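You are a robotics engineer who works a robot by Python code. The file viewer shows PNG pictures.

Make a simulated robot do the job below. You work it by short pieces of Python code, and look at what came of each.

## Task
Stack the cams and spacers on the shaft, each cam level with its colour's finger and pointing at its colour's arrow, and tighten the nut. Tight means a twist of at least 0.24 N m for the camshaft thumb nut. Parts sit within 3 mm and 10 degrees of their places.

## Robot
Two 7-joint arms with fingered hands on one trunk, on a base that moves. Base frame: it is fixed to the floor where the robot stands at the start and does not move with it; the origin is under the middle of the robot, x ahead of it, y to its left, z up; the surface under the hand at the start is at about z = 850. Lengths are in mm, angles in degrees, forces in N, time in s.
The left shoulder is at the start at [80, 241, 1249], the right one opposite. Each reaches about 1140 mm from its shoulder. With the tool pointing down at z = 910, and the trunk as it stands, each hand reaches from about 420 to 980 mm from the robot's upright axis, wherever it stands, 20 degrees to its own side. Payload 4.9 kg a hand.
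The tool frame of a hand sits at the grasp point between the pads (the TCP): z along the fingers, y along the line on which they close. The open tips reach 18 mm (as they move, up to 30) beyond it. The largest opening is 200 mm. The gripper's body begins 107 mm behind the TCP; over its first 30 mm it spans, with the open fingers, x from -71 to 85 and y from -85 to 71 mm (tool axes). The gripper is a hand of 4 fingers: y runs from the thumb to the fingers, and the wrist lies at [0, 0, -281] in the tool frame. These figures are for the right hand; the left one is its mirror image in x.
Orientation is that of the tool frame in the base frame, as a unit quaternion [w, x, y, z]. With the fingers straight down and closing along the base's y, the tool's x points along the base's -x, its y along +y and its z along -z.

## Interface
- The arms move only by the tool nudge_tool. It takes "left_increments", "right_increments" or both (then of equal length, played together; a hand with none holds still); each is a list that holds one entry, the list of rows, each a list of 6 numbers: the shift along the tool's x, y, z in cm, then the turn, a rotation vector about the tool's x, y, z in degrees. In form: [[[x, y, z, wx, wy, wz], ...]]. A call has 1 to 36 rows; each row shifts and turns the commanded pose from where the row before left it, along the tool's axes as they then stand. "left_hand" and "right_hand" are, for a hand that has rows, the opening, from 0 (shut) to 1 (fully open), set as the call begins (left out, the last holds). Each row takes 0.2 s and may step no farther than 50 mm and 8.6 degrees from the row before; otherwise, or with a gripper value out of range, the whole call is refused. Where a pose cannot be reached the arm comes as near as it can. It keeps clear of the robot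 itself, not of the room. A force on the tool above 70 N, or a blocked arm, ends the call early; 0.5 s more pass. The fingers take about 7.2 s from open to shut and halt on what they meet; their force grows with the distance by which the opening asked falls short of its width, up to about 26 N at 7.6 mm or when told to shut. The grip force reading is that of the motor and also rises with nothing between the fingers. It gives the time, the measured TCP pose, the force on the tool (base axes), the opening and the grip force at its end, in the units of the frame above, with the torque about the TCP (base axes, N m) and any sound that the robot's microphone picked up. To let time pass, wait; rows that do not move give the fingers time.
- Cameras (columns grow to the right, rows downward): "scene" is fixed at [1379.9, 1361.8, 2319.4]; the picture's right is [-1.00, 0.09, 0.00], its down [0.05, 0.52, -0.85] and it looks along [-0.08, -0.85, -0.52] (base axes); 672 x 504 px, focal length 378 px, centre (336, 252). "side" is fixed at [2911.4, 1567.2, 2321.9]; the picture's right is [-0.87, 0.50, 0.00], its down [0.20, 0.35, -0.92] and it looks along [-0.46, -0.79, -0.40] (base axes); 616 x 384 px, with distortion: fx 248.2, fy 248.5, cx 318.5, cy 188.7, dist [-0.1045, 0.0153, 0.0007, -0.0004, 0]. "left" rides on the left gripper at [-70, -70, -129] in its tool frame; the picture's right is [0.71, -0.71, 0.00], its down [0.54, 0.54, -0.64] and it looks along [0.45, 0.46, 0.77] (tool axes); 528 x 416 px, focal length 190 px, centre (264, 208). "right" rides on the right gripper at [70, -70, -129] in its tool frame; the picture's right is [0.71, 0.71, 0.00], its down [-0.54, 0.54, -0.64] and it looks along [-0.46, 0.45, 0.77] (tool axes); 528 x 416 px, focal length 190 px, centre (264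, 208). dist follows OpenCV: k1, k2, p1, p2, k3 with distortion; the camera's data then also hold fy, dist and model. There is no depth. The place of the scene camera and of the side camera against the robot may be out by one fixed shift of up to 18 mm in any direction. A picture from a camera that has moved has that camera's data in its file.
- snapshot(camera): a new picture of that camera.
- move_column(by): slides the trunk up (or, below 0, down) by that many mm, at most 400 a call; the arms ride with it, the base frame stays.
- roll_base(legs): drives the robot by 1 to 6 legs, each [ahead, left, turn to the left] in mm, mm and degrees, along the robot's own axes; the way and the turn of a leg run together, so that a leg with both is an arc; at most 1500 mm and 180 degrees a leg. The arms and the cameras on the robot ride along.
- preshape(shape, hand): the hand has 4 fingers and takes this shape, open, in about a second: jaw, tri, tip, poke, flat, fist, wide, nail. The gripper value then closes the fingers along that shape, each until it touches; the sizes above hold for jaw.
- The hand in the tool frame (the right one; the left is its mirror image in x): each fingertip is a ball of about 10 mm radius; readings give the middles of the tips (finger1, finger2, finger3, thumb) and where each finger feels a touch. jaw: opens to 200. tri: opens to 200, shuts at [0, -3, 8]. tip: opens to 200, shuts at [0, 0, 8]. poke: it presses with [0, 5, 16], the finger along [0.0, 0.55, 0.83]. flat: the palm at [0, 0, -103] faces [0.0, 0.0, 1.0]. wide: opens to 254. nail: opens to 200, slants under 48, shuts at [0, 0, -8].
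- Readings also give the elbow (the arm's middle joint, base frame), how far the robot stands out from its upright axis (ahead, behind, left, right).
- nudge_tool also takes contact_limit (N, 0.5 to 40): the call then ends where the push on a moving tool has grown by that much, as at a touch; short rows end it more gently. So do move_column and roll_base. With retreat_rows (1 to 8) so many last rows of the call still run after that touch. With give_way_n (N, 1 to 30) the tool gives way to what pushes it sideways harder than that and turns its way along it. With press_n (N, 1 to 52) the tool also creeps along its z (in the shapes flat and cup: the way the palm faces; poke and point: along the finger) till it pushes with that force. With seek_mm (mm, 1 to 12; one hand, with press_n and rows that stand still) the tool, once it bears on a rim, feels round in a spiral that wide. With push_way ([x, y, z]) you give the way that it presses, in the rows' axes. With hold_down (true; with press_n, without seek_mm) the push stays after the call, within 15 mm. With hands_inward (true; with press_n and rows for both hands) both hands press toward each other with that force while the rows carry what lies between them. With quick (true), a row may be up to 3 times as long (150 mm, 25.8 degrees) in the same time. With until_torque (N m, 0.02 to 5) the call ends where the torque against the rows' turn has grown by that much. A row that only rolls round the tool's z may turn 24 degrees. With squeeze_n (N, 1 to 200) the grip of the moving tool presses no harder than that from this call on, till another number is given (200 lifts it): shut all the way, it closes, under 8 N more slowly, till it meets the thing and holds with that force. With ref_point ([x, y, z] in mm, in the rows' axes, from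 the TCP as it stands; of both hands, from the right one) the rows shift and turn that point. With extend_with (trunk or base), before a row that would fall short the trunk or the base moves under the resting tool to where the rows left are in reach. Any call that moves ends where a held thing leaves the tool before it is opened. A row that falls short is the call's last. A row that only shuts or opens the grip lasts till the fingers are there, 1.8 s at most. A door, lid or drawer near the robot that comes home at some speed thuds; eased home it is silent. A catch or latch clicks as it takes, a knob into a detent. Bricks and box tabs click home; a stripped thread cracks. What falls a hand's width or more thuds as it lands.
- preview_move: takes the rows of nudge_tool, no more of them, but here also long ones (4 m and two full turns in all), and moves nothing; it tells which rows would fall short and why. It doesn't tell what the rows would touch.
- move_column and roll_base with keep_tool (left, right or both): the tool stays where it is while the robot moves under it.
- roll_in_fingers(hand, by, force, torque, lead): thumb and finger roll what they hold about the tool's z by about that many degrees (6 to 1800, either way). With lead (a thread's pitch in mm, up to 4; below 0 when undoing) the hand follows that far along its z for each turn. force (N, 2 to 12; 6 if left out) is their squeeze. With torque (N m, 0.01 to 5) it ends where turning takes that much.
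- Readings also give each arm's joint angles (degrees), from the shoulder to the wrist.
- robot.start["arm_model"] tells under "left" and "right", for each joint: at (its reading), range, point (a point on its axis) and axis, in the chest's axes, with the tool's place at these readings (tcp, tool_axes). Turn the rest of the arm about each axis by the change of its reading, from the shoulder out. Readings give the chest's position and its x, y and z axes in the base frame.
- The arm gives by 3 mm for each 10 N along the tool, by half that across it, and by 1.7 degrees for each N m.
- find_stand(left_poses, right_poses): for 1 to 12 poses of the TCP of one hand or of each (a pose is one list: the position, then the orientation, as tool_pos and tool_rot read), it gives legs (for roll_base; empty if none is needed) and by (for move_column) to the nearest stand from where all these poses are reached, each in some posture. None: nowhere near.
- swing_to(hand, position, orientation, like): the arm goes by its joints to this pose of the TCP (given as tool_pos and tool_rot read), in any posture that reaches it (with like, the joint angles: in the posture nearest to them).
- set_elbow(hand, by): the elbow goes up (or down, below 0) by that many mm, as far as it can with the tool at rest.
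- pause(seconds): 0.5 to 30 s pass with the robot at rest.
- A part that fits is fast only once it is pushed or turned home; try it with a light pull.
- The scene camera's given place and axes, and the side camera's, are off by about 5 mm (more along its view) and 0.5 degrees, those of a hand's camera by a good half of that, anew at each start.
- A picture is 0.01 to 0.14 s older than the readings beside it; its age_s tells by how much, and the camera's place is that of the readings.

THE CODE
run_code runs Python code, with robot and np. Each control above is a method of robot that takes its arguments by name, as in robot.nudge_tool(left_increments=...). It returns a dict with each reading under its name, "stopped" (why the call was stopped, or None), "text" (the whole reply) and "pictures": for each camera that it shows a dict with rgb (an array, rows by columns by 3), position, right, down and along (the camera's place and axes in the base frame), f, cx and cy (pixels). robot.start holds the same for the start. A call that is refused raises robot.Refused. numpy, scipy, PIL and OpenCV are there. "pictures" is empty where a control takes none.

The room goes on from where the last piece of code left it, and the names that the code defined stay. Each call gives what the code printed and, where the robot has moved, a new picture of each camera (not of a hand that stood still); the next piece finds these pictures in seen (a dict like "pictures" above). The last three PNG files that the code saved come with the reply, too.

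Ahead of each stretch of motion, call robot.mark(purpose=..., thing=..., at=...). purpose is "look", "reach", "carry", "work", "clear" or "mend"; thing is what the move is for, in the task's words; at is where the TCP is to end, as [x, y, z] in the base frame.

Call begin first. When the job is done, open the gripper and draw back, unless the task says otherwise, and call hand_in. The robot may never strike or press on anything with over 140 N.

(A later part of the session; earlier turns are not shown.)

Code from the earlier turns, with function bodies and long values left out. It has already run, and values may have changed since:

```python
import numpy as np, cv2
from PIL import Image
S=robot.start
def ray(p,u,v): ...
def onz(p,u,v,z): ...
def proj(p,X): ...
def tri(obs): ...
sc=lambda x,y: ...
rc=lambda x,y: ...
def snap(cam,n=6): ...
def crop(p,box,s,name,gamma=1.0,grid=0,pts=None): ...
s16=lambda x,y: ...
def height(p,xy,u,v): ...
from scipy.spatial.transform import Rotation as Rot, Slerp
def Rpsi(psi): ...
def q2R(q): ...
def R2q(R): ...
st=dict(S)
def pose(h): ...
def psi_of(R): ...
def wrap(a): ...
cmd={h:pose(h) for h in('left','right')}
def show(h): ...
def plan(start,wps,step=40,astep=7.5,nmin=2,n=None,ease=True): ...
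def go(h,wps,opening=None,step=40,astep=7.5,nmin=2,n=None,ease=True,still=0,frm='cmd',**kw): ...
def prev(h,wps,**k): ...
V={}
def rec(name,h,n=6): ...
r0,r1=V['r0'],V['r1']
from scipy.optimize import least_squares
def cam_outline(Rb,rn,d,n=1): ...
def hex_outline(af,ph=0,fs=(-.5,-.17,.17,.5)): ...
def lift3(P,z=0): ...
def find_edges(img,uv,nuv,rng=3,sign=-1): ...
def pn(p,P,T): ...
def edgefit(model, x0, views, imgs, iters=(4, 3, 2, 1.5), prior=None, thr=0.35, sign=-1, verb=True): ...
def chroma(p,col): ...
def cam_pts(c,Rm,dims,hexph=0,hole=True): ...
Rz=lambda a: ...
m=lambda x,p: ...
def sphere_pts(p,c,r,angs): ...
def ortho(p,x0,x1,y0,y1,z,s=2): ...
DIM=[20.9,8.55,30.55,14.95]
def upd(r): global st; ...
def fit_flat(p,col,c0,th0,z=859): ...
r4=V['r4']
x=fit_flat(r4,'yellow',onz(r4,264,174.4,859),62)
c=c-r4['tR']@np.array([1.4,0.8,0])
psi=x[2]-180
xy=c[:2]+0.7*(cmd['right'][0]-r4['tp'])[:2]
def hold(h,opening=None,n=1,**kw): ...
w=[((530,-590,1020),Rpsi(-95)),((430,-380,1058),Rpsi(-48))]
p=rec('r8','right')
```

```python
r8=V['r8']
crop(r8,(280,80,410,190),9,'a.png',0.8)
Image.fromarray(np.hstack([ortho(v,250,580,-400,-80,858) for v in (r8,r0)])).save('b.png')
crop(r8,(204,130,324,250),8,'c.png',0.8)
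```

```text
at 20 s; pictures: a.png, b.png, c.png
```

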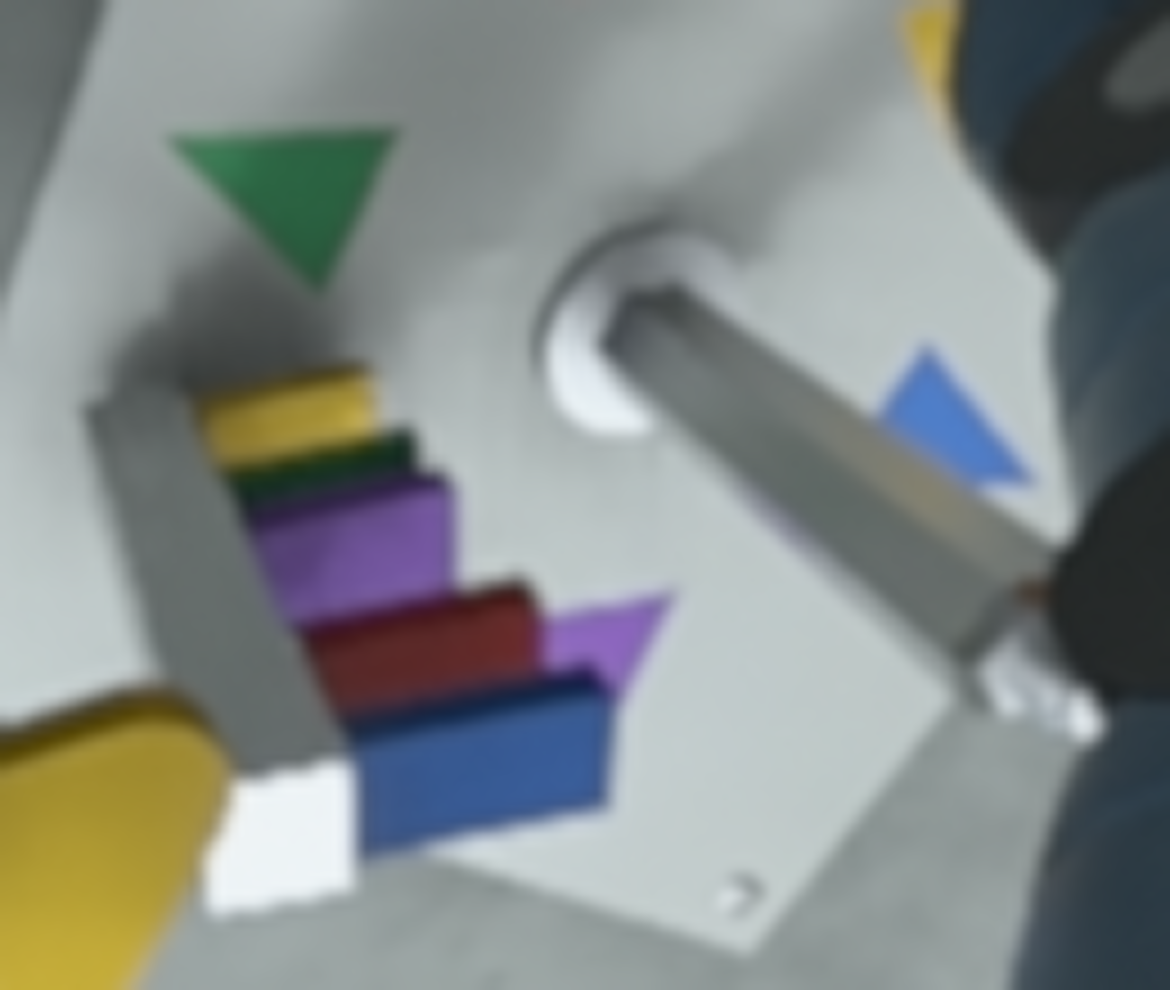

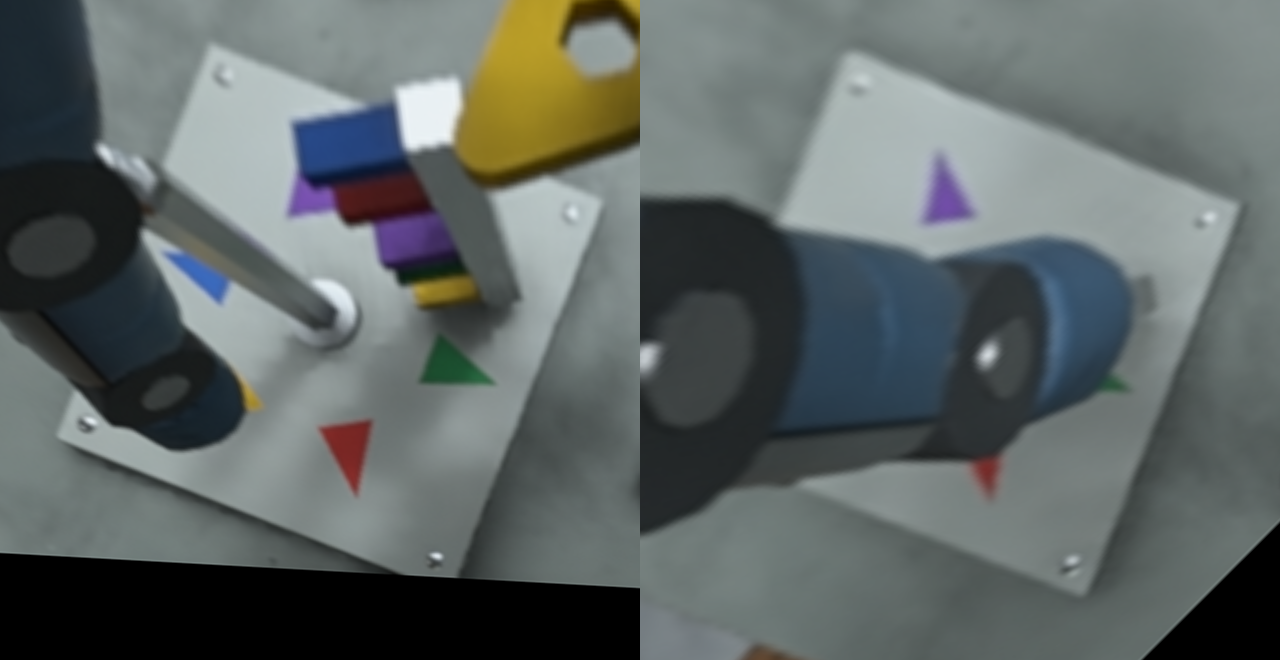

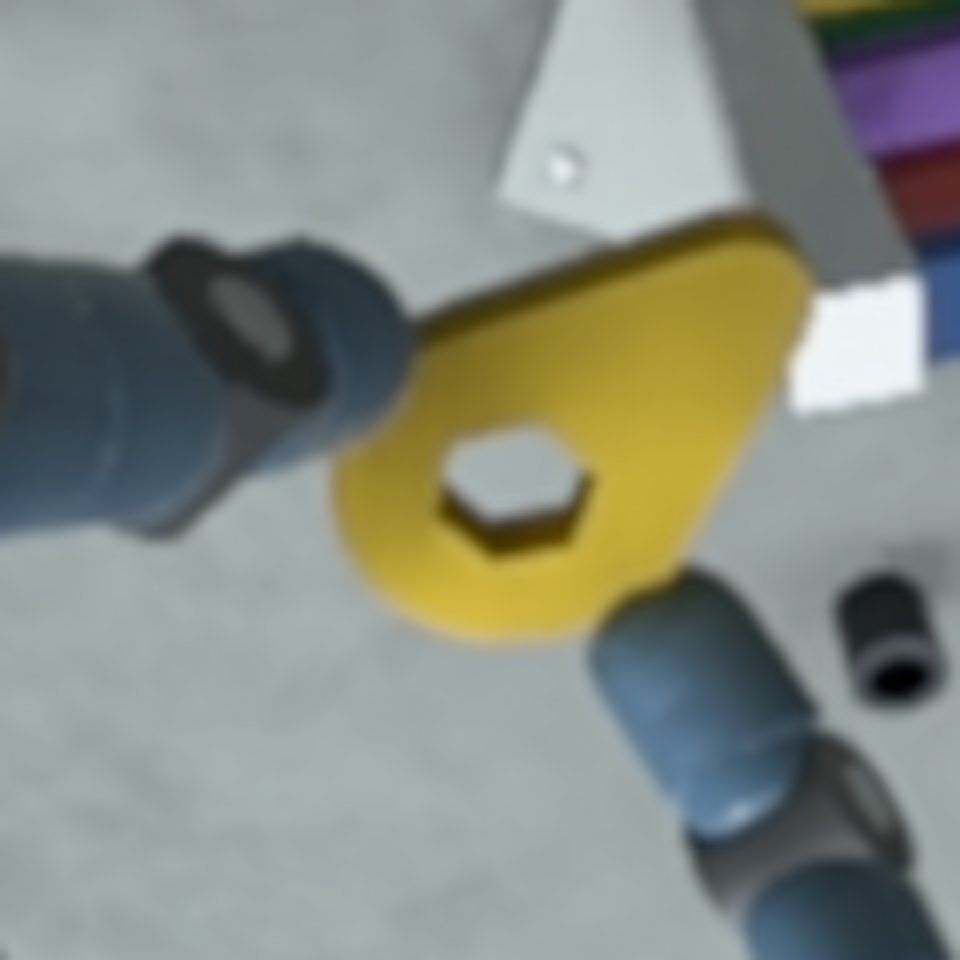

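```python
c9=lambda x,y:(280+x/9,80+y/9)
g=onz(r8,*c9(163,135),858); b=onz(r8,*c9(1040,482),858); SH=(g+b)/2; print(SH,np.degrees(np.arctan2(*(b-g)[1::-1])),np.linalg.norm(b-g)/2)
print('stud top',height(r8,SH,*c9(1085,722)),'hex top',height(r8,SH,*c9(1010,655)),'collar',height(r8,SH,*c9(640,335)))
u=np.array([np.cos(np.radians(-81.6)),np.sin(np.radians(-81.6)),0]); nrm=np.array([u[1],-u[0],0])
pb=onz(r8,*c9(86,408),858); print('post base corner',pb,(pb-SH)@u,(pb-SH)@nrm)
def onplane(p,uu,vv,P0,n):
    o,d=ray(p,uu,vv); return o+d*((P0-o)@n)/(d@n)
for k,a in dict(y=(378,383),g=(415,440),p=(453,487),r=(537,600),b=(612,690),top=(353,760),top2=(232,783)).items():
    X=onplane(r8,*c9(*a),SH+nrm*9,nrm); print(k,X,(X-SH)@u)
r=go('right',[((425,-290,1055),Rpsi(-50.5)),((421,-244,1035),Rpsi(-51.6))],step=25)
p=rec('r9','right'); crop(p,(0,0,528,416),2,'a.png',0.8);crop(p,(204,100,324,220),8,'b.png',0.8)
```

```text
[ 420.48 -244.44  858.  ] 68.56086749506909 90.37323527585053
stud top [ 422.85 -246.13 1011.67] hex top [ 422.54 -245.9   994.92] collar [ 421.07 -244.85  865.96]
post base corner [ 430.54 -340.01  858.  ] 96.01656841242784 4.0020974240974
y [ 419.02 -296.18  891.43] 50.96885735475824
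g [ 419.15 -297.04  919.51] 51.83576997068704
p [ 419.11 -296.76  940.14] 51.55540790623656
r [ 419.14 -296.98  980.36] 51.77468640685546
b [ 419.05 -296.35 1006.08] 51.14304132263246
top [ 423.38 -325.69 1011.38] 80.79674305196771
top2 [ 425.35 -339.03 1011.72] 94.28242513577392
   extra {"right joints allow a turn about the tool's z of": [140.0, -210.0]}
right t 22.9 pos [ 423.4 -242.2 1036.5] psi -51.59 tilt [ 0.21 -0.1 ] F [-0.8, -0.8, 2.7] T [-0.01, 0.06, 0.02] open 37.3 ff 10.1 stop None
   tips [[116.1, 0.2, 5.7], [-0.5, 28.5, 7.3], [-115.7, -0.3, 6.2], [0.7, -26.1, 7.6]] j [68.5, 103.3, -82.9, 144.4, 103.0, -83.3, 37.4] elb [276.8, -629.3, 1358.7] cmd-meas [-2.4 -1.8 -1.5] {'right_touch': [None, [-0.3, 21.7, 8.8], None, [1.0, -19.8, 9.3]]}
r9 cam in tool [  68.87  -70.64 -127.87] [-0.4542, 0.4544, 0.7663]
at 23 s; pictures: scene, right, side, a.png, b.png
```

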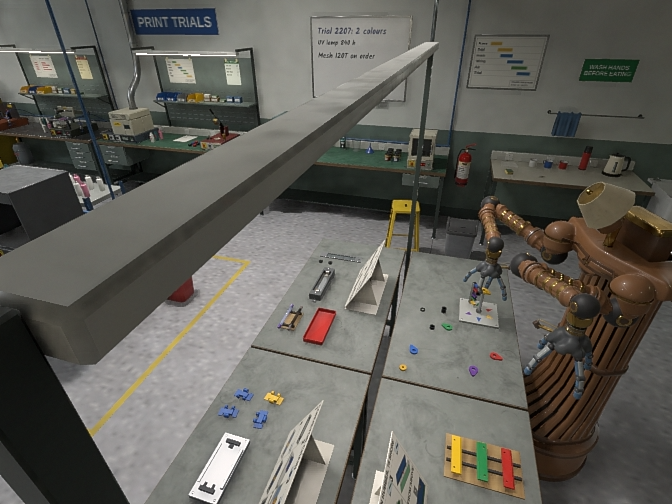

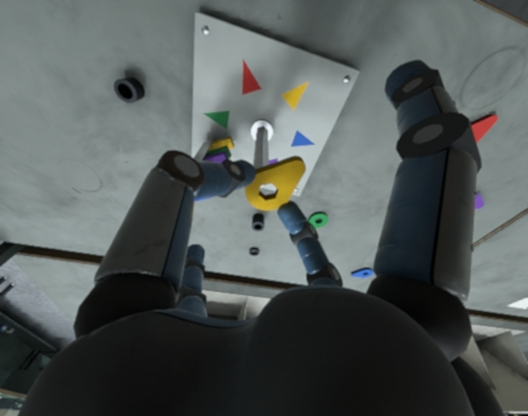

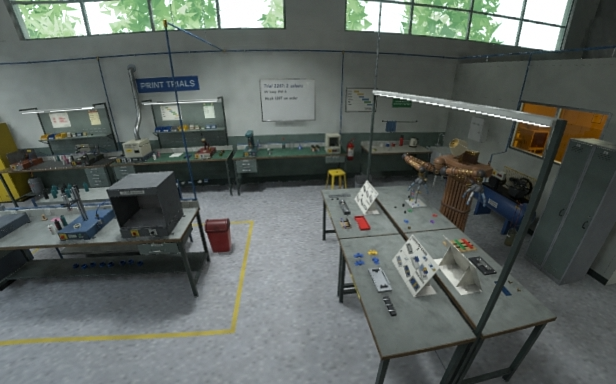

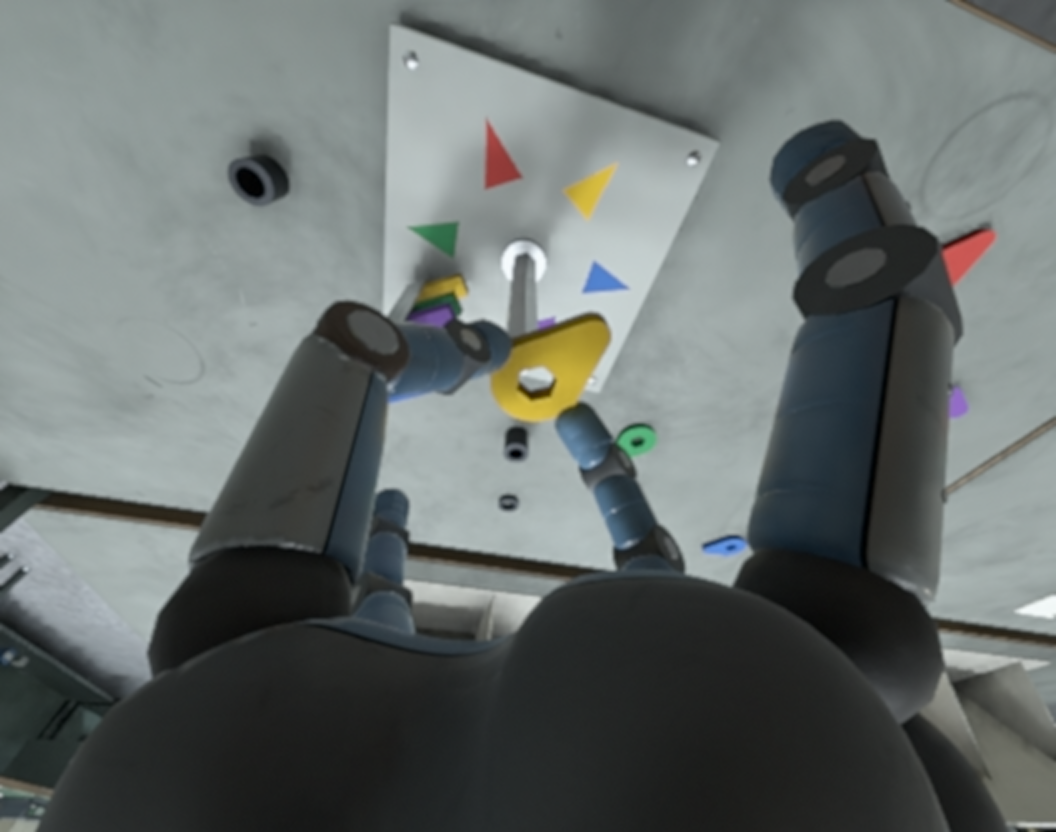

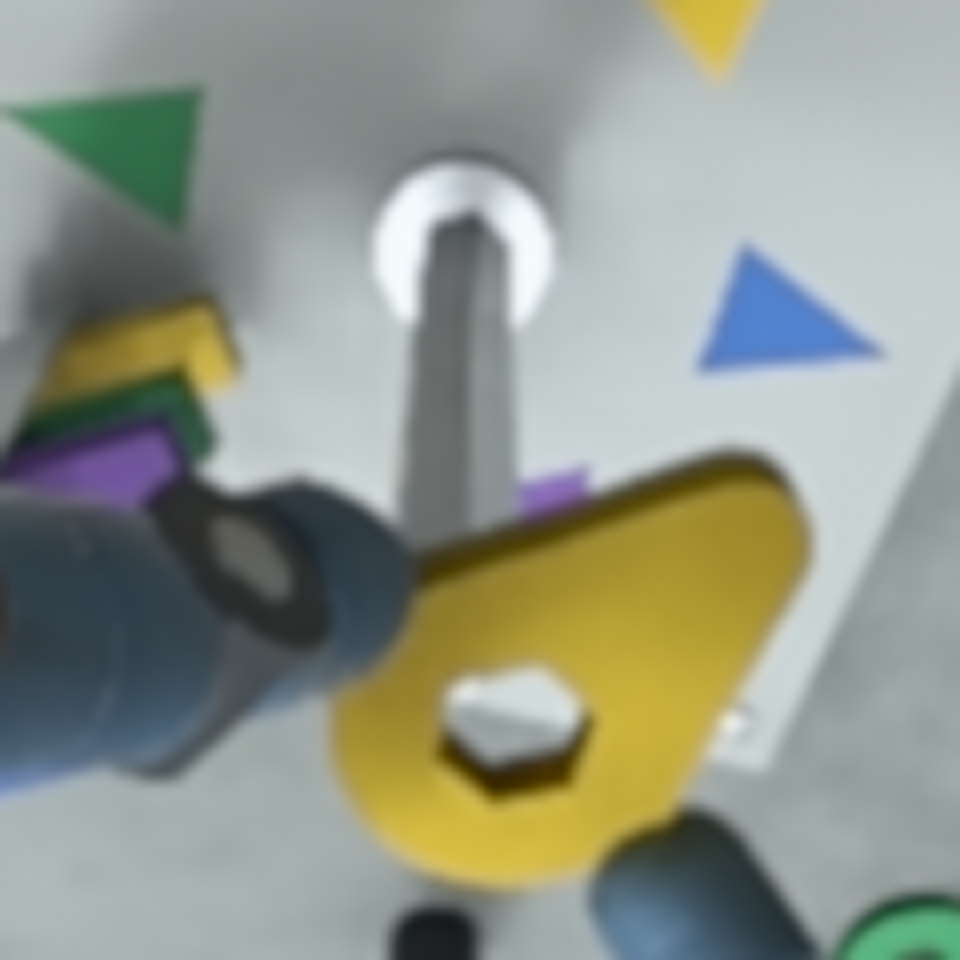

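```python
r9=V['r9']
ADIR={'purple':0,'blue':60,'yellow':120,'red':180,'green':240}
def poly_pts(C,n=7,lo=.2,hi=.8):
    C=np.array(C);P=[];N=[];T=[];c=C.mean(0)
    for i in range(len(C)):
        a,b=C[i],C[(i+1)%len(C)];t=(b-a)/np.linalg.norm(b-a);nn=(a-c)-t*((a-c)@t);nn/=np.linalg.norm(nn)
        for f in np.linspace(lo,hi,n):P.append(a+f*(b-a));N.append(nn);T.append(t)
    return np.array(P),np.array(N),np.array(T)
def arrow_c(sh,th,col,r0=55,r1=90,w=13):
    return np.asarray(sh)+np.array([[r1,0,0],[r0,w,0],[r0,-w,0]])@Rz(th+ADIR[col]).T
OBS=[]  # (view, kind, key, uv)
def add_arrow(vn,col,sh=None,th=8.4):
    p=V[vn]; sh=SH if sh is None else sh; C0=arrow_c(sh,th,col)
    m0=lambda x,p:poly_pts(C0+np.r_[x,0])
    d=edgefit(m0,[0,0],[p],[chroma(p,col)],iters=(5,3),verb=False)
    m=lambda x,p:poly_pts(lift3(x.reshape(3,2),sh[2]))
    x=edgefit(m,(C0[:,:2]+d).ravel(),[p],[chroma(p,col)],iters=(2,1.5),verb=False)
    C=lift3(x.reshape(3,2),sh[2]); print(vn,col,(C-C0)[:,:2].ravel())
    for i in range(3): OBS.append((vn,'arrow',(col,i),proj(p,C[i])))
for vn,cols in {'r9':['red','yellow','blue','green'],'r8':['red','green'],'r0':['purple']}.items():
    for c in cols: add_arrow(vn,c)
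crop(r9,(185,120,255,175),16,'a.png',0.6)
crop(r8,(285,115,355,185),16,'b.png',0.6)
crop(r1,(478,110,528,170),16,'c.png',0.8)
```

```text
r9 red [ 2.19 -1.92  3.8  -2.78  3.35 -1.51]
r9 yellow [ 1.95 -2.11  2.31 -4.13  2.89 -3.68]
r9 blue [ 1.91 -2.07  0.78 -3.82  1.45 -3.89]
r9 green [ 1.87 -0.65  2.82 -1.07  2.19 -1.01]
r8 red [ 0.07 -0.33  2.28 -0.53  2.17  0.5 ]
r8 green [0.8  0.5  1.33 1.36 0.89 0.42]
r0 purple [ 4.17  4.02 -4.59 -0.34 -5.53  3.55]
at 23 s; pictures: a.png, b.png, c.png
```

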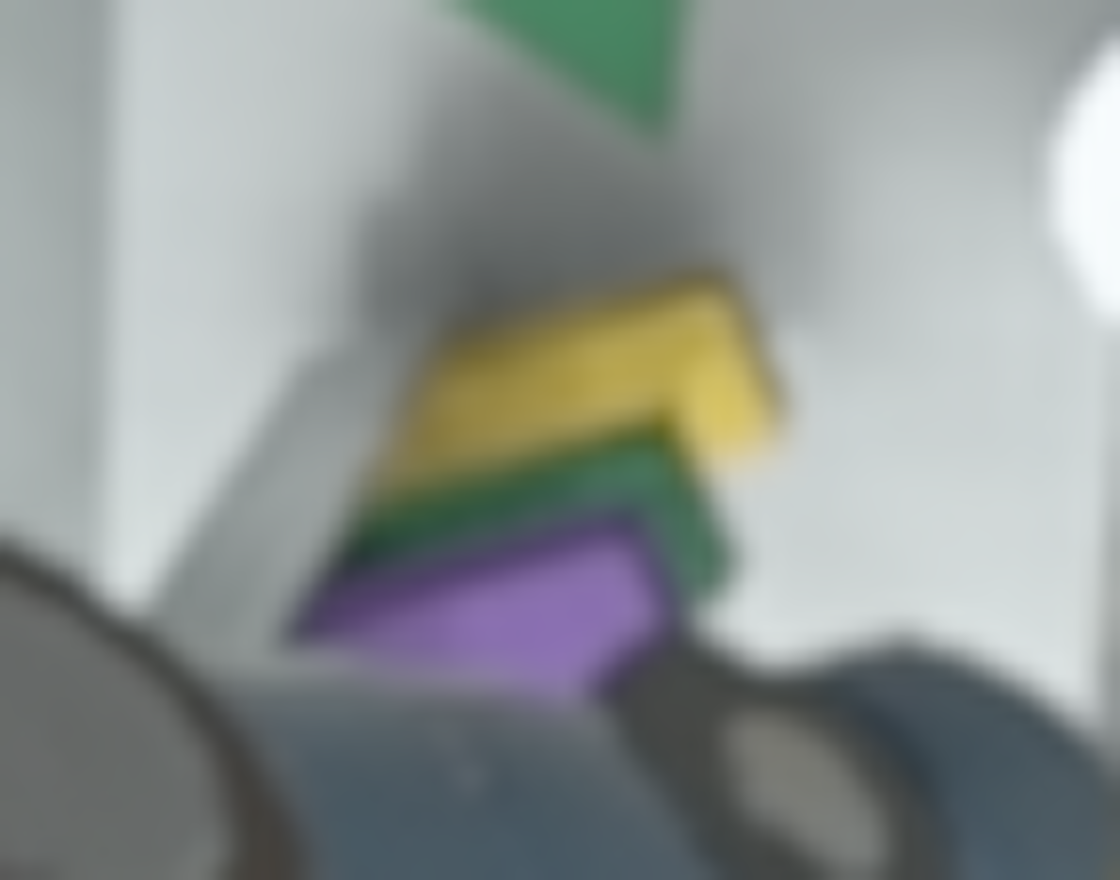

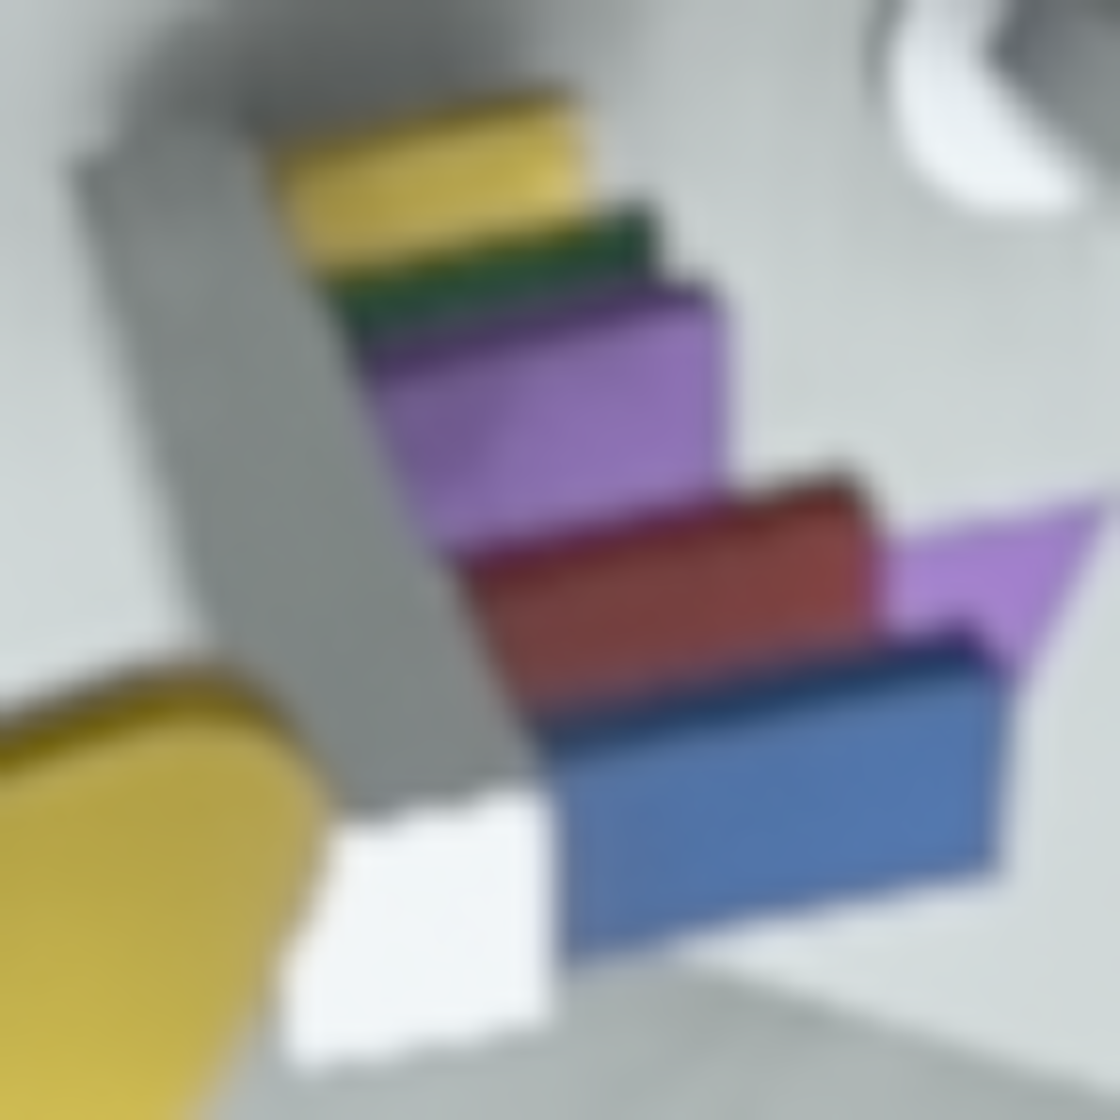

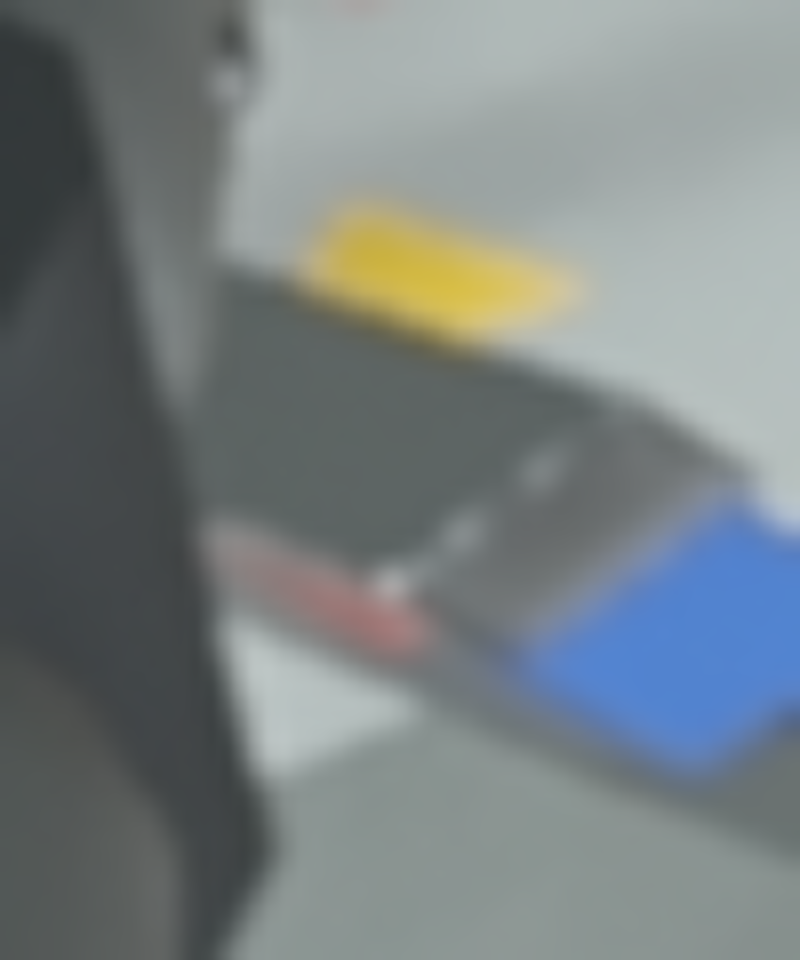

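```python
def mount(h):
    vs=[v for v in V.values() if v['h']==h]
    t=np.mean([v['tR'].T@(v['position']-v['tp']) for v in vs],0)
    R=Rot.from_matrix([v['tR'].T@np.array([v['right'],v['down'],v['along']]).T for v in vs]).mean().as_matrix()
    return t,R
def fused(v,M):
    t,R=M; C=np.array([v['right'],v['down'],v['along']]).T
    Rt=Rot.from_matrix([C@R.T,v['tR']]).mean().as_matrix()
    return (v['tp']+v['position']-Rt@t)/2,Rt
def mkcam(v,tp,tR,t,R):
    C=tR@R; return dict(v,position=tp+tR@t,right=C[:,0],down=C[:,1],along=C[:,2],tp=tp,tR=tR)
rv=lambda a:Rot.from_rotvec(a,degrees=True).as_matrix()
PAR={'fix':([421,-245,858,8.4],[50,50,4,10]),'arr':([54,90,13],[5,5,5]),'post':([7,52,81,95,1005],[5,20,20,20,50]),'fz':([875,905,930,970,1000],[50]*5),'zc':([858],[.7]),'shz':([864,1012],[20,20]),
     'm_right':([0]*6,[2,2,2,.25,.25,.25]),'m_left':([0]*6,[2,2,2,.25,.25,.25])}
SIG={'arrow':.35,'fing':.5,'post':.5,'pt':.5,'cam':.15,'tip':.8,'shaft':.35,'axis':.25}
def world(kind,key,Q,cam):
    f=Q['fix']
    if kind=='arrow': return arrow_c(f[:3],f[3],key[0],*Q['arr'])[key[1]]
    if kind in('fing','post'):
        u=Rz(f[3]-90)[:,0]; n=np.array([u[1],-u[0],0]); w=Q['post'][0]
        if kind=='fing': r=Q['post'][1]; z=Q['fz'][key[0]]
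        else: r=Q['post'][2+key[0]]; z=Q['post'][4] if key[2] else f[2]
        return np.r_[f[:2],z]+u*r+n*w*key[1]
    if kind=='pt': return Q['pt_'+key]
    if kind=='cam': return np.r_[Q['cam_'+key],Q['zc']]
    if kind=='tip': return cam['tp']+cam['tR']@cam['tips'][key]
    if kind=='shaft': return np.r_[f[:2],Q['shz'][key]]
    if kind=='axis': return np.r_[f[:2],Q['ax_'+key]]
def BA(verb=True):
    global Q,CV,MT
    M={h:mount(h) for h in('left','right')}
    vns=sorted({o[0] for o in OBS}); F={n:fused(V[n],M[V[n]['h']]) for n in vns}
    P=dict(PAR)
    for n in vns: P['v_'+n]=([0]*6,[.5,.5,.5,.09,.09,.09])
    for vn,k,key,uv in OBS:
        if k=='pt' and 'pt_'+key not in P: P['pt_'+key]=(onz(V[vn],*uv,858),[100,100,30])
        if k=='cam' and 'cam_'+key not in P: P['cam_'+key]=(onz(V[vn],*uv,858)[:2],[100,100])
        if k=='axis' and 'ax_'+key not in P: P['ax_'+key]=([height(V[vn],SH,*uv)[2]],[100])
    x0=np.concatenate([np.array(a[0],float) for a in P.values()]); sg=np.concatenate([a[1] for a in P.values()])
    def un(x):
        Q={};i=0
        for k,a in P.items(): Q[k]=x[i:i+len(a[0])]; i+=len(a[0])
        MT={h:(M[h][0]+Q['m_'+h][:3],rv(Q['m_'+h][3:])@M[h][1]) for h in M}
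        CV={n:mkcam(V[n],F[n][0]+Q['v_'+n][:3],rv(Q['v_'+n][3:])@F[n][1],*MT[V[n]['h']]) for n in vns}
        return Q,CV,MT
    def res(x):
        Q,CV,MT=un(x)
        return np.r_[np.concatenate([(proj(CV[vn],world(k,key,Q,CV[vn]))-uv)/SIG[k] for vn,k,key,uv in OBS]),(x-x0)/sg]
    s=least_squares(res,x0,loss='soft_l1',f_scale=2,x_scale=np.minimum(sg,1)); Q,CV,MT=un(s.x)
    sd=np.sqrt(np.diag(np.linalg.inv(s.jac.T@s.jac))); i=0
    for k,a in P.items():
        if verb and (verb>1 or k[:2] not in('v_','pt','ca')): print(k,Q[k],'+-',sd[i:i+len(a[0])])
        i+=len(a[0])
    e=s.fun[:2*len(OBS)].reshape(-1,2)
    print('rms',np.sqrt((e**2).mean()),[(o[:3],np.round(a,1).tolist()) for o,a in zip(OBS,e) if np.abs(a).max()>2.5])
def cal(vn):
    if vn in CV: return CV[vn]
    v=V[vn]; return mkcam(v,*fused(v,mount(v['h'])),*MT[v['h']])
OBS[:]=[o for o in OBS if o[0]!='r0']
for i,a in enumerate([(670,529),(731,494),(710,470)]): OBS.append(('r0','arrow',('purple',i),np.array(rc(*a))))
def ob(vn,kind,key,x,y,x0=0,y0=0,s=1): OBS.append((vn,kind,key,np.array([x0+x/s,y0+y/s])))
for i,a in enumerate([(586,112),(660,222),(727,300),(876,498),(1016,662)]): ob('r8','fing',(i,1),*a,285,115,16)
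ob('r8','fing',(4,-1),998,874,285,115,16)
for key,a in {(0,1,1):(548,785),(1,1,1):(332,828),(0,-1,1):(556,1022),(1,-1,1):(292,1074),(1,1,0):(68,165)}.items():
    if key!=(1,1,1): ob('r8','post',key,*a,285,115,16)
for key,a in {(0,1):(712,285),(0,-1):(775,455),(1,1):(662,438),(1,-1):(722,603),(2,1):(615,535)}.items(): ob('r9','fing',key,*a,185,120,16)
for key,a in {(1,1,1):(628,395),(1,-1,1):(385,592),(0,1,1):(765,478),(0,-1,1):(500,662)}.items(): ob('r1','post',key,*a,478,110,16)
ob('r1','arrow',('red',0),1042,170,0,0,2)
ob('r9','shaft',0,464,254,204,100,8); ob('r8','shaft',1,1085,722,280,80,9)
ob('r0','pt','c1',602,313,200,0,4);ob('r1','pt','c1',798,235,0,0,2);ob('r8','pt','c1',497,199,204,130,8)
ob('r0','pt','c2',1017,120,200,0,4);ob('r9','pt','c2',390,23,0,0,2)
ob('r0','pt','c3',638,616,200,0,4);ob('r8','pt','c3',750,958,280,80,9);ob('r9','pt','c3',767,772,204,100,8)
ob('r8','pt','c4',921,127,0,0,2);ob('r9','pt','c4',719,143,0,0,2)
def add_cam(vn,key,col,c0,th0):
    x=fit_flat(V[vn],col,c0,th0); OBS.append((vn,'cam',key,proj(V[vn],np.r_[x[:2],859]))); return x
for vn in('r0','r1','r2'): add_cam(vn,'y0','yellow',(615,-627),69)
for vn in('r4','r5'): add_cam(vn,'y1','yellow',(555,-655),63)
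ob('r1','tip',1,864,739,200,135,9);ob('r1','tip',3,234,209,200,135,9);ob('r2','tip',1,878,748,200,135,9);ob('r2','tip',3,249,228,200,135,9)
ob('r4','tip',1,718,680,204,130,8);ob('r4','tip',3,241,280,204,130,8)
BA(2)
```

```text
fit [ 614.33 -625.43   68.97    1.  ] med res 0.01 n 76
  fit [ 614.78 -626.96   68.86    1.  ] med res 0.09 n 76
  fit [ 615.23 -628.09   69.25    1.  ] med res 0.12 n 76
  fit [ 555.47 -654.79   63.42    1.01] med res 0.10 n 71
  fit [ 555.1  -654.58   63.81    1.02] med res 0.10 n 75
fix [ 422.26 -248.66  862.34    8.71] +- [0.77 0.62 1.37 0.17]
arr [52.98 89.35 13.25] +- [0.23 0.34 0.15]
post [   8.37   47.61   77.45   95.21 1008.73] +- [0.18 0.33 0.52 0.57 1.11]
fz [ 884.37  916.81  936.86  976.48 1003.4 ] +- [1.71 1.58 1.58 1.63 1.36]
zc [858.23] +- [0.67]
shz [ 870.47 1013.25] +- [2.04 1.27]
m_right [ 0.13 -0.68 -0.97  0.08 -0.42  0.06] +- [0.68 0.65 0.94 0.12 0.1  0.12]
m_left [ 0.  0.  0. -0. -0.  0.] +- [2.   2.   2.   0.25 0.25 0.25]
v_r0 [-0.24 -0.64 -0.07 -0.18  0.06 -0.05] +- [0.48 0.59 0.47 0.11 0.08 0.08]
v_r1 [-0.8   0.02  0.22  0.01 -0.04 -0.01] +- [0.57 0.44 0.48 0.08 0.08 0.07]
v_r2 [ 2.23  0.5  -0.04  0.02 -0.04  0.  ] +- [0.95 0.52 0.49 0.09 0.09 0.09]
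v_r4 [-0.22  0.18 -0.14  0.    0.   -0.  ] +- [0.39 0.42 0.48 0.09 0.09 0.09]
v_r5 [ 0.22 -0.18  0.17 -0.   -0.   -0.  ] +- [0.39 0.42 0.47 0.09 0.09 0.09]
v_r8 [ 0.06  0.06 -0.65  0.01 -0.2  -0.04] +- [0.4  0.4  0.56 0.08 0.12 0.08]
v_r9 [-0.11  0.02  0.23 -0.   -0.    0.08] +- [0.44 0.45 0.48 0.09 0.09 0.09]
pt_c1 [ 481.13 -383.99  858.97] +- [0.97 0.99 1.89]
pt_c2 [ 286.36 -307.21  861.88] +- [0.97 1.   2.39]
pt_c3 [ 558.32 -189.88  862.5 ] +- [1.42 1.14 2.16]
pt_c4 [ 363.49 -113.31  859.78] +- [1.01 1.69 2.91]
cam_y0 [ 616.84 -629.04] +- [0.85 0.58]
cam_y1 [ 554.12 -655.96] +- [0.51 0.69]
rms 1.1053079285057845 [(('r9', 'arrow', ('green', 0)), [-2.8, 1.1]), (('r8', 'post', (1, -1, 1)), [-0.6, -2.6]), (('r8', 'post', (1, 1, 0)), [-0.5, -3.6]), (('r1', 'pt', 'c1'), [0.5, 3.3]), (('r2', 'tip', 3), [-0.2, 3.0])]
at 23 s; pictures: none, as the robot has not moved
```

```python
OBS[:]=[o for o in OBS if o[:3] not in[('r8','post',(1,1,0)),('r1','pt','c1')]]
ob('r9','axis','a',459,515,204,100,8)
ob('r8','axis','b',890,532,280,80,9)
BA()
def fit_held(p,col,th0=0,z0=10,tilt_s=1.5,c0=(0,0)):
    # pose of the cam's top face in the tool frame
    def m(x,p):
        return cam_pts(p['tp']+p['tR']@x[:3],p['tR']@rv([x[3],x[4],0])@Rz(x[5]),DIM)
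    x=edgefit(m,[*c0,z0,0,0,th0],[p],[chroma(p,col)],iters=(5,3,2,1.5),prior=lambda x:[.3*(x[2]-z0)/.7,.3*x[3]/tilt_s,.3*x[4]/tilt_s])
    return x,m(x,p)[0]
for vn in('r6','r7','r8','r9'):
    x,P=fit_held(cal(vn),'yellow'); x2,_=fit_held(cal(vn),'yellow',tilt_s=20)
p=cal('r9'); f=Q['fix']
c=p['tp']+p['tR']@x[:3]; nose=p['tR']@Rz(x[5])[:,0]
print('hole',c,'shaft',f,'nose',np.degrees(np.arctan2(nose[1],nose[0])),'tp',p['tp'])
def hexring(z,af=14):
    f=Q['fix']; return np.r_[f[:2],z]+lift3(hex_outline(af,0,np.linspace(-1,1,5))[0])@Rz(f[3]).T
pts=np.r_[P,hexring(870),hexring(940),hexring(997),hexring(1013,8)]
crop(p,(234,110,314,215),10,'a.png',0.8,pts=proj(p,pts))
crop(r8,(330,95,420,175),12,'b.png',0.8,pts=proj(cal('r8'),pts[len(P):]))
```

```text
fix [ 421.84 -247.98  862.69    8.76] +- [0.76 0.58 1.36 0.17]
arr [52.86 89.25 13.24] +- [0.23 0.34 0.15]
post [   8.38   48.07   78.14   95.92 1009.33] +- [0.18 0.32 0.52 0.65 1.11]
fz [ 884.42  916.99  937.28  977.24 1004.08] +- [1.72 1.59 1.57 1.66 1.31]
zc [858.21] +- [0.67]
shz [ 870.97 1012.9 ] +- [2.04 1.54]
m_right [-0.21 -0.89 -1.1   0.02 -0.27  0.08] +- [0.67 0.64 0.92 0.12 0.1  0.12]
m_left [-0.  0.  0.  0. -0.  0.] +- [2.   2.   2.   0.25 0.25 0.25]
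ax_a [975.63] +- [1.27]
ax_b [963.23] +- [1.39]
rms 1.1168760256547279 [(('r9', 'arrow', ('green', 0)), [-2.5, 1.4]), (('r8', 'post', (1, -1, 1)), [-0.6, -2.5]), (('r1', 'arrow', ('red', 0)), [-3.3, 0.9]), (('r8', 'shaft', 1), [2.3, -4.3]), (('r2', 'tip', 3), [-0.1, 3.1])]
  fit [ 2.13  0.34  8.04 -0.65 -0.23 -0.34] med res 0.10 n 73
  fit [ 2.1   0.38  8.14 -0.73 -0.26 -0.3 ] med res 0.10 n 73
  fit [ 1.44  1.58 10.31  1.29 -3.96  1.54] med res 0.13 n 68
  fit [ 1.44  1.59 10.39  1.33 -4.3   1.76] med res 0.11 n 68
  fit [ 1.4   2.24 11.1   0.16 -4.75  1.08] med res 0.18 n 68
  fit [ 2.41  0.63  9.45 -5.   -3.59 -1.19] med res 0.27 n 72
  fit [ 2.07  1.18 10.14 -4.05 -7.04  0.21] med res 0.25 n 68
  fit [ 2.05  1.17 10.19 -4.32 -7.19  0.32] med res 0.19 n 69
hole [ 422.62 -240.27 1026.43] shaft [ 421.84 -247.98  862.69    8.76] nose 128.3072658222913 tp [ 422.95 -242.62 1036.57]
at 23 s; pictures: a.png, b.png
```

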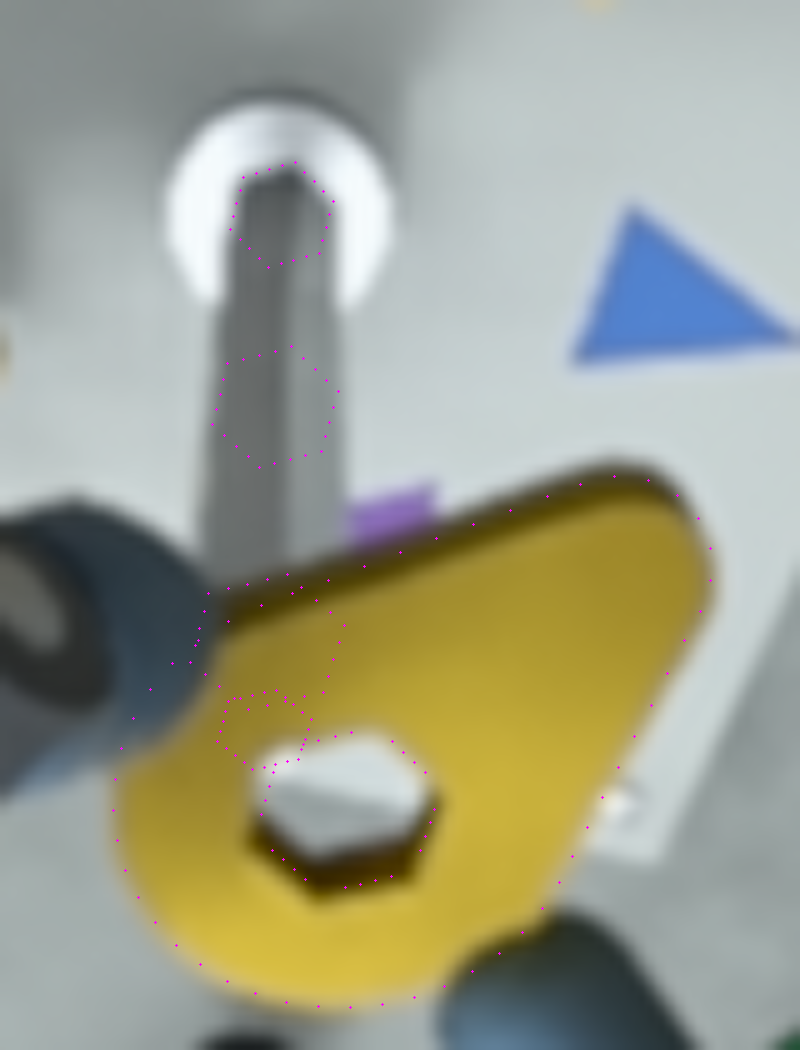

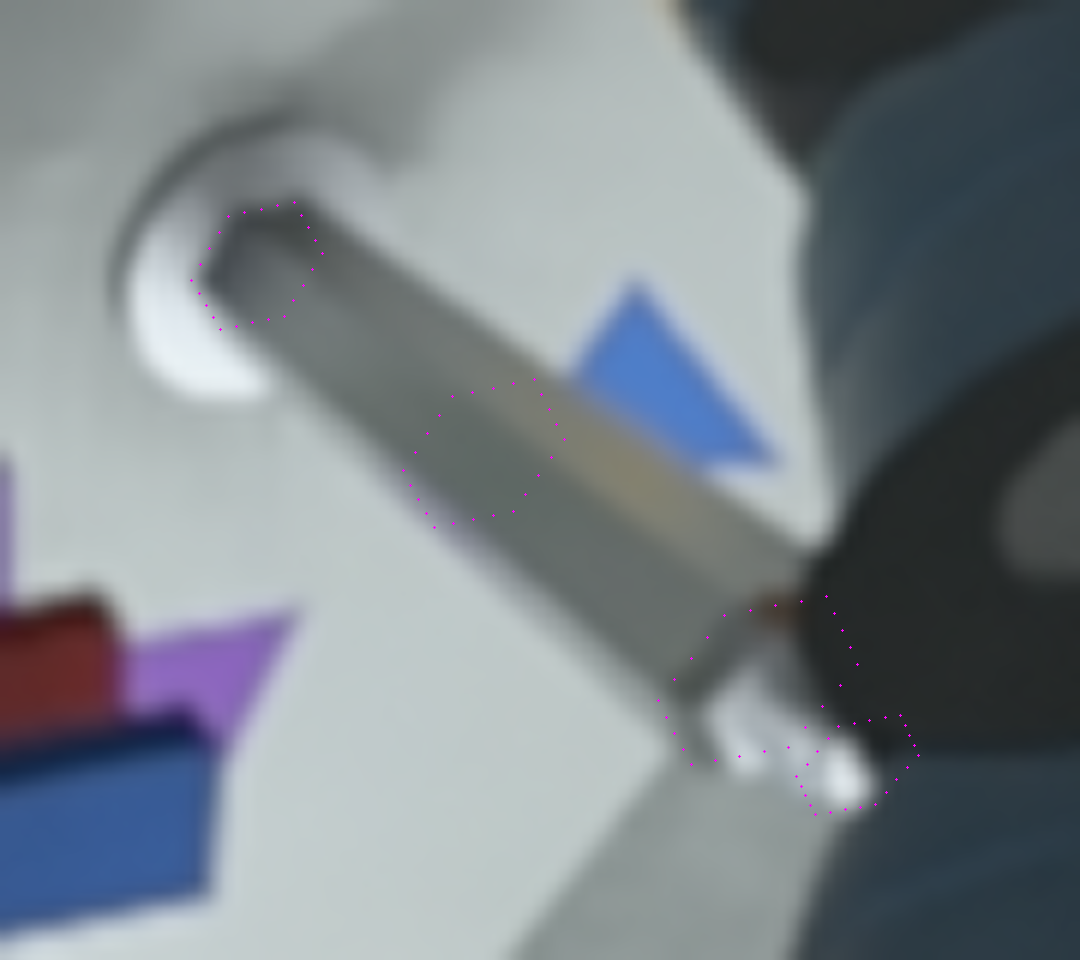

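```python
OBS[:]=[o for o in OBS if o[:3] not in[('r8','shaft',1),('r1','arrow',('red',0))]]
BA(False); print(Q['fix'],Q['m_right'])
def fit_cam2(p,col,pf,x0,prior=None,t=8,dims=None,verb=True):
    # pf(x)->(centre of top face, rotation with z up)
    D=(lambda x:DIM) if dims is None else dims
    c,Rm=pf(np.array(x0,float)); P,N,T=cam_pts(c,Rm,D(np.array(x0,float))); v=p['position']-P; v/=np.linalg.norm(v,axis=1)[:,None]; s=(v*N).sum(1)
    uv=proj(p,P); a=np.asarray(p['rgb'],float)
    ok=np.ones(len(P),bool)
    for tp in p['tips']:
        W=p['tp']+p['tR']@tp; o=np.r_[tp[:2],0]; o/=np.linalg.norm(o)
        for k in(0,6,12,18,26):
            B=W+p['tR']@(o*.7+np.array([0,0,-.7]))*k; d=B-P; al=(d*v).sum(1)
            ok&=~((np.linalg.norm(d-al[:,None]*v,axis=1)<(12 if k<15 else 16))&(al>-4))
    pa=dict(p,sel=ok&(s<0.0)); pb=dict(p,sel=ok&(s>.2))
    lum={'yellow':a[...,0],'red':a[...,0],'green':a[...,1],'blue':a[...,2],'purple':(a[...,0]+a[...,2])/2}[col]
    def m(x,q):
        return tuple(w[q['sel']] for w in cam_pts(*pf(x),D(x)))
    x=edgefit(m,x0,[pa,pb],[chroma(p,col),lum],iters=(4,3,2,1.5),prior=prior,thr=.2,verb=verb)
    return x,cam_pts(*pf(x),D(x))[0]
FL=np.diag([1.,-1,-1])
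def fit_held(p,col,th0=0,z0=9,tilt_s=3,c0=(1,0),zs=1.):
    pf=lambda x:(p['tp']+p['tR']@x[:3],p['tR']@rv([x[3],x[4],0])@Rz(x[5])@FL)
    return fit_cam2(p,col,pf,[*c0,z0,0,0,th0],prior=lambda x:[.3*(x[2]-z0)/zs,.3*x[3]/tilt_s,.3*x[4]/tilt_s])
for vn,c0 in(('r2',(616,-629,69)),('r4',(554,-656,63)),('r5',(554,-656,63))):
    x,_=fit_cam2(cal(vn),'yellow',lambda x:(np.r_[x[:2],858.5],Rz(x[2])),[*c0,*DIM],dims=lambda x:x[3:])
DIM=list(x[3:])
for vn in('r6','r7','r8','r9'):
    x,P=fit_held(cal(vn),'yellow',z0=10)
p=cal('r9'); f=Q['fix']
c=p['tp']+p['tR']@x[:3]; nose=p['tR']@Rz(x[5])[:,0]
print('hole',c,'shaft',f,'nose',np.degrees(np.arctan2(nose[1],nose[0])),'tp',p['tp'])
crop(p,(234,140,314,215),12,'a.png',0.8,pts=proj(p,np.r_[P,P-[0,0,8]]))
```

```text
rms 0.8956051979716931 [(('r0', 'arrow', ('purple', 2)), [-3.0, 1.0]), (('r2', 'tip', 3), [0.0, 2.6])]
[ 421.47 -247.86  861.49    8.67] [-1.67 -0.35 -0.86  0.15  0.05  0.04]
  fit [ 614.87 -629.03   68.83   20.83    8.28   31.44   15.49] med res 0.10 n 68
  fit [ 553.94 -656.17   63.51   20.96    8.43   31.45   15.49] med res 0.08 n 64
  fit [ 553.88 -656.04   63.69   21.2     8.35   31.51   15.64] med res 0.10 n 73
  fit [ 0.48  1.68 10.5  -0.35  0.93 -0.94] med res 0.10 n 67
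  fit [-0.3   2.95 13.12  0.61 -2.74  0.85] med res 0.11 n 64
  fit [-0.76  3.94 14.61 -0.73 -3.48  0.89] med res 0.11 n 64
  fit [-1.37  4.41 15.14 -0.99 -5.16  1.08] med res 0.17 n 64
hole [ 427.18 -240.97 1021.32] shaft [ 421.47 -247.86  861.49    8.67] nose 127.38695204676061 tp [ 422.83 -242.63 1036.45]
at 23 s; pictures: a.png
```

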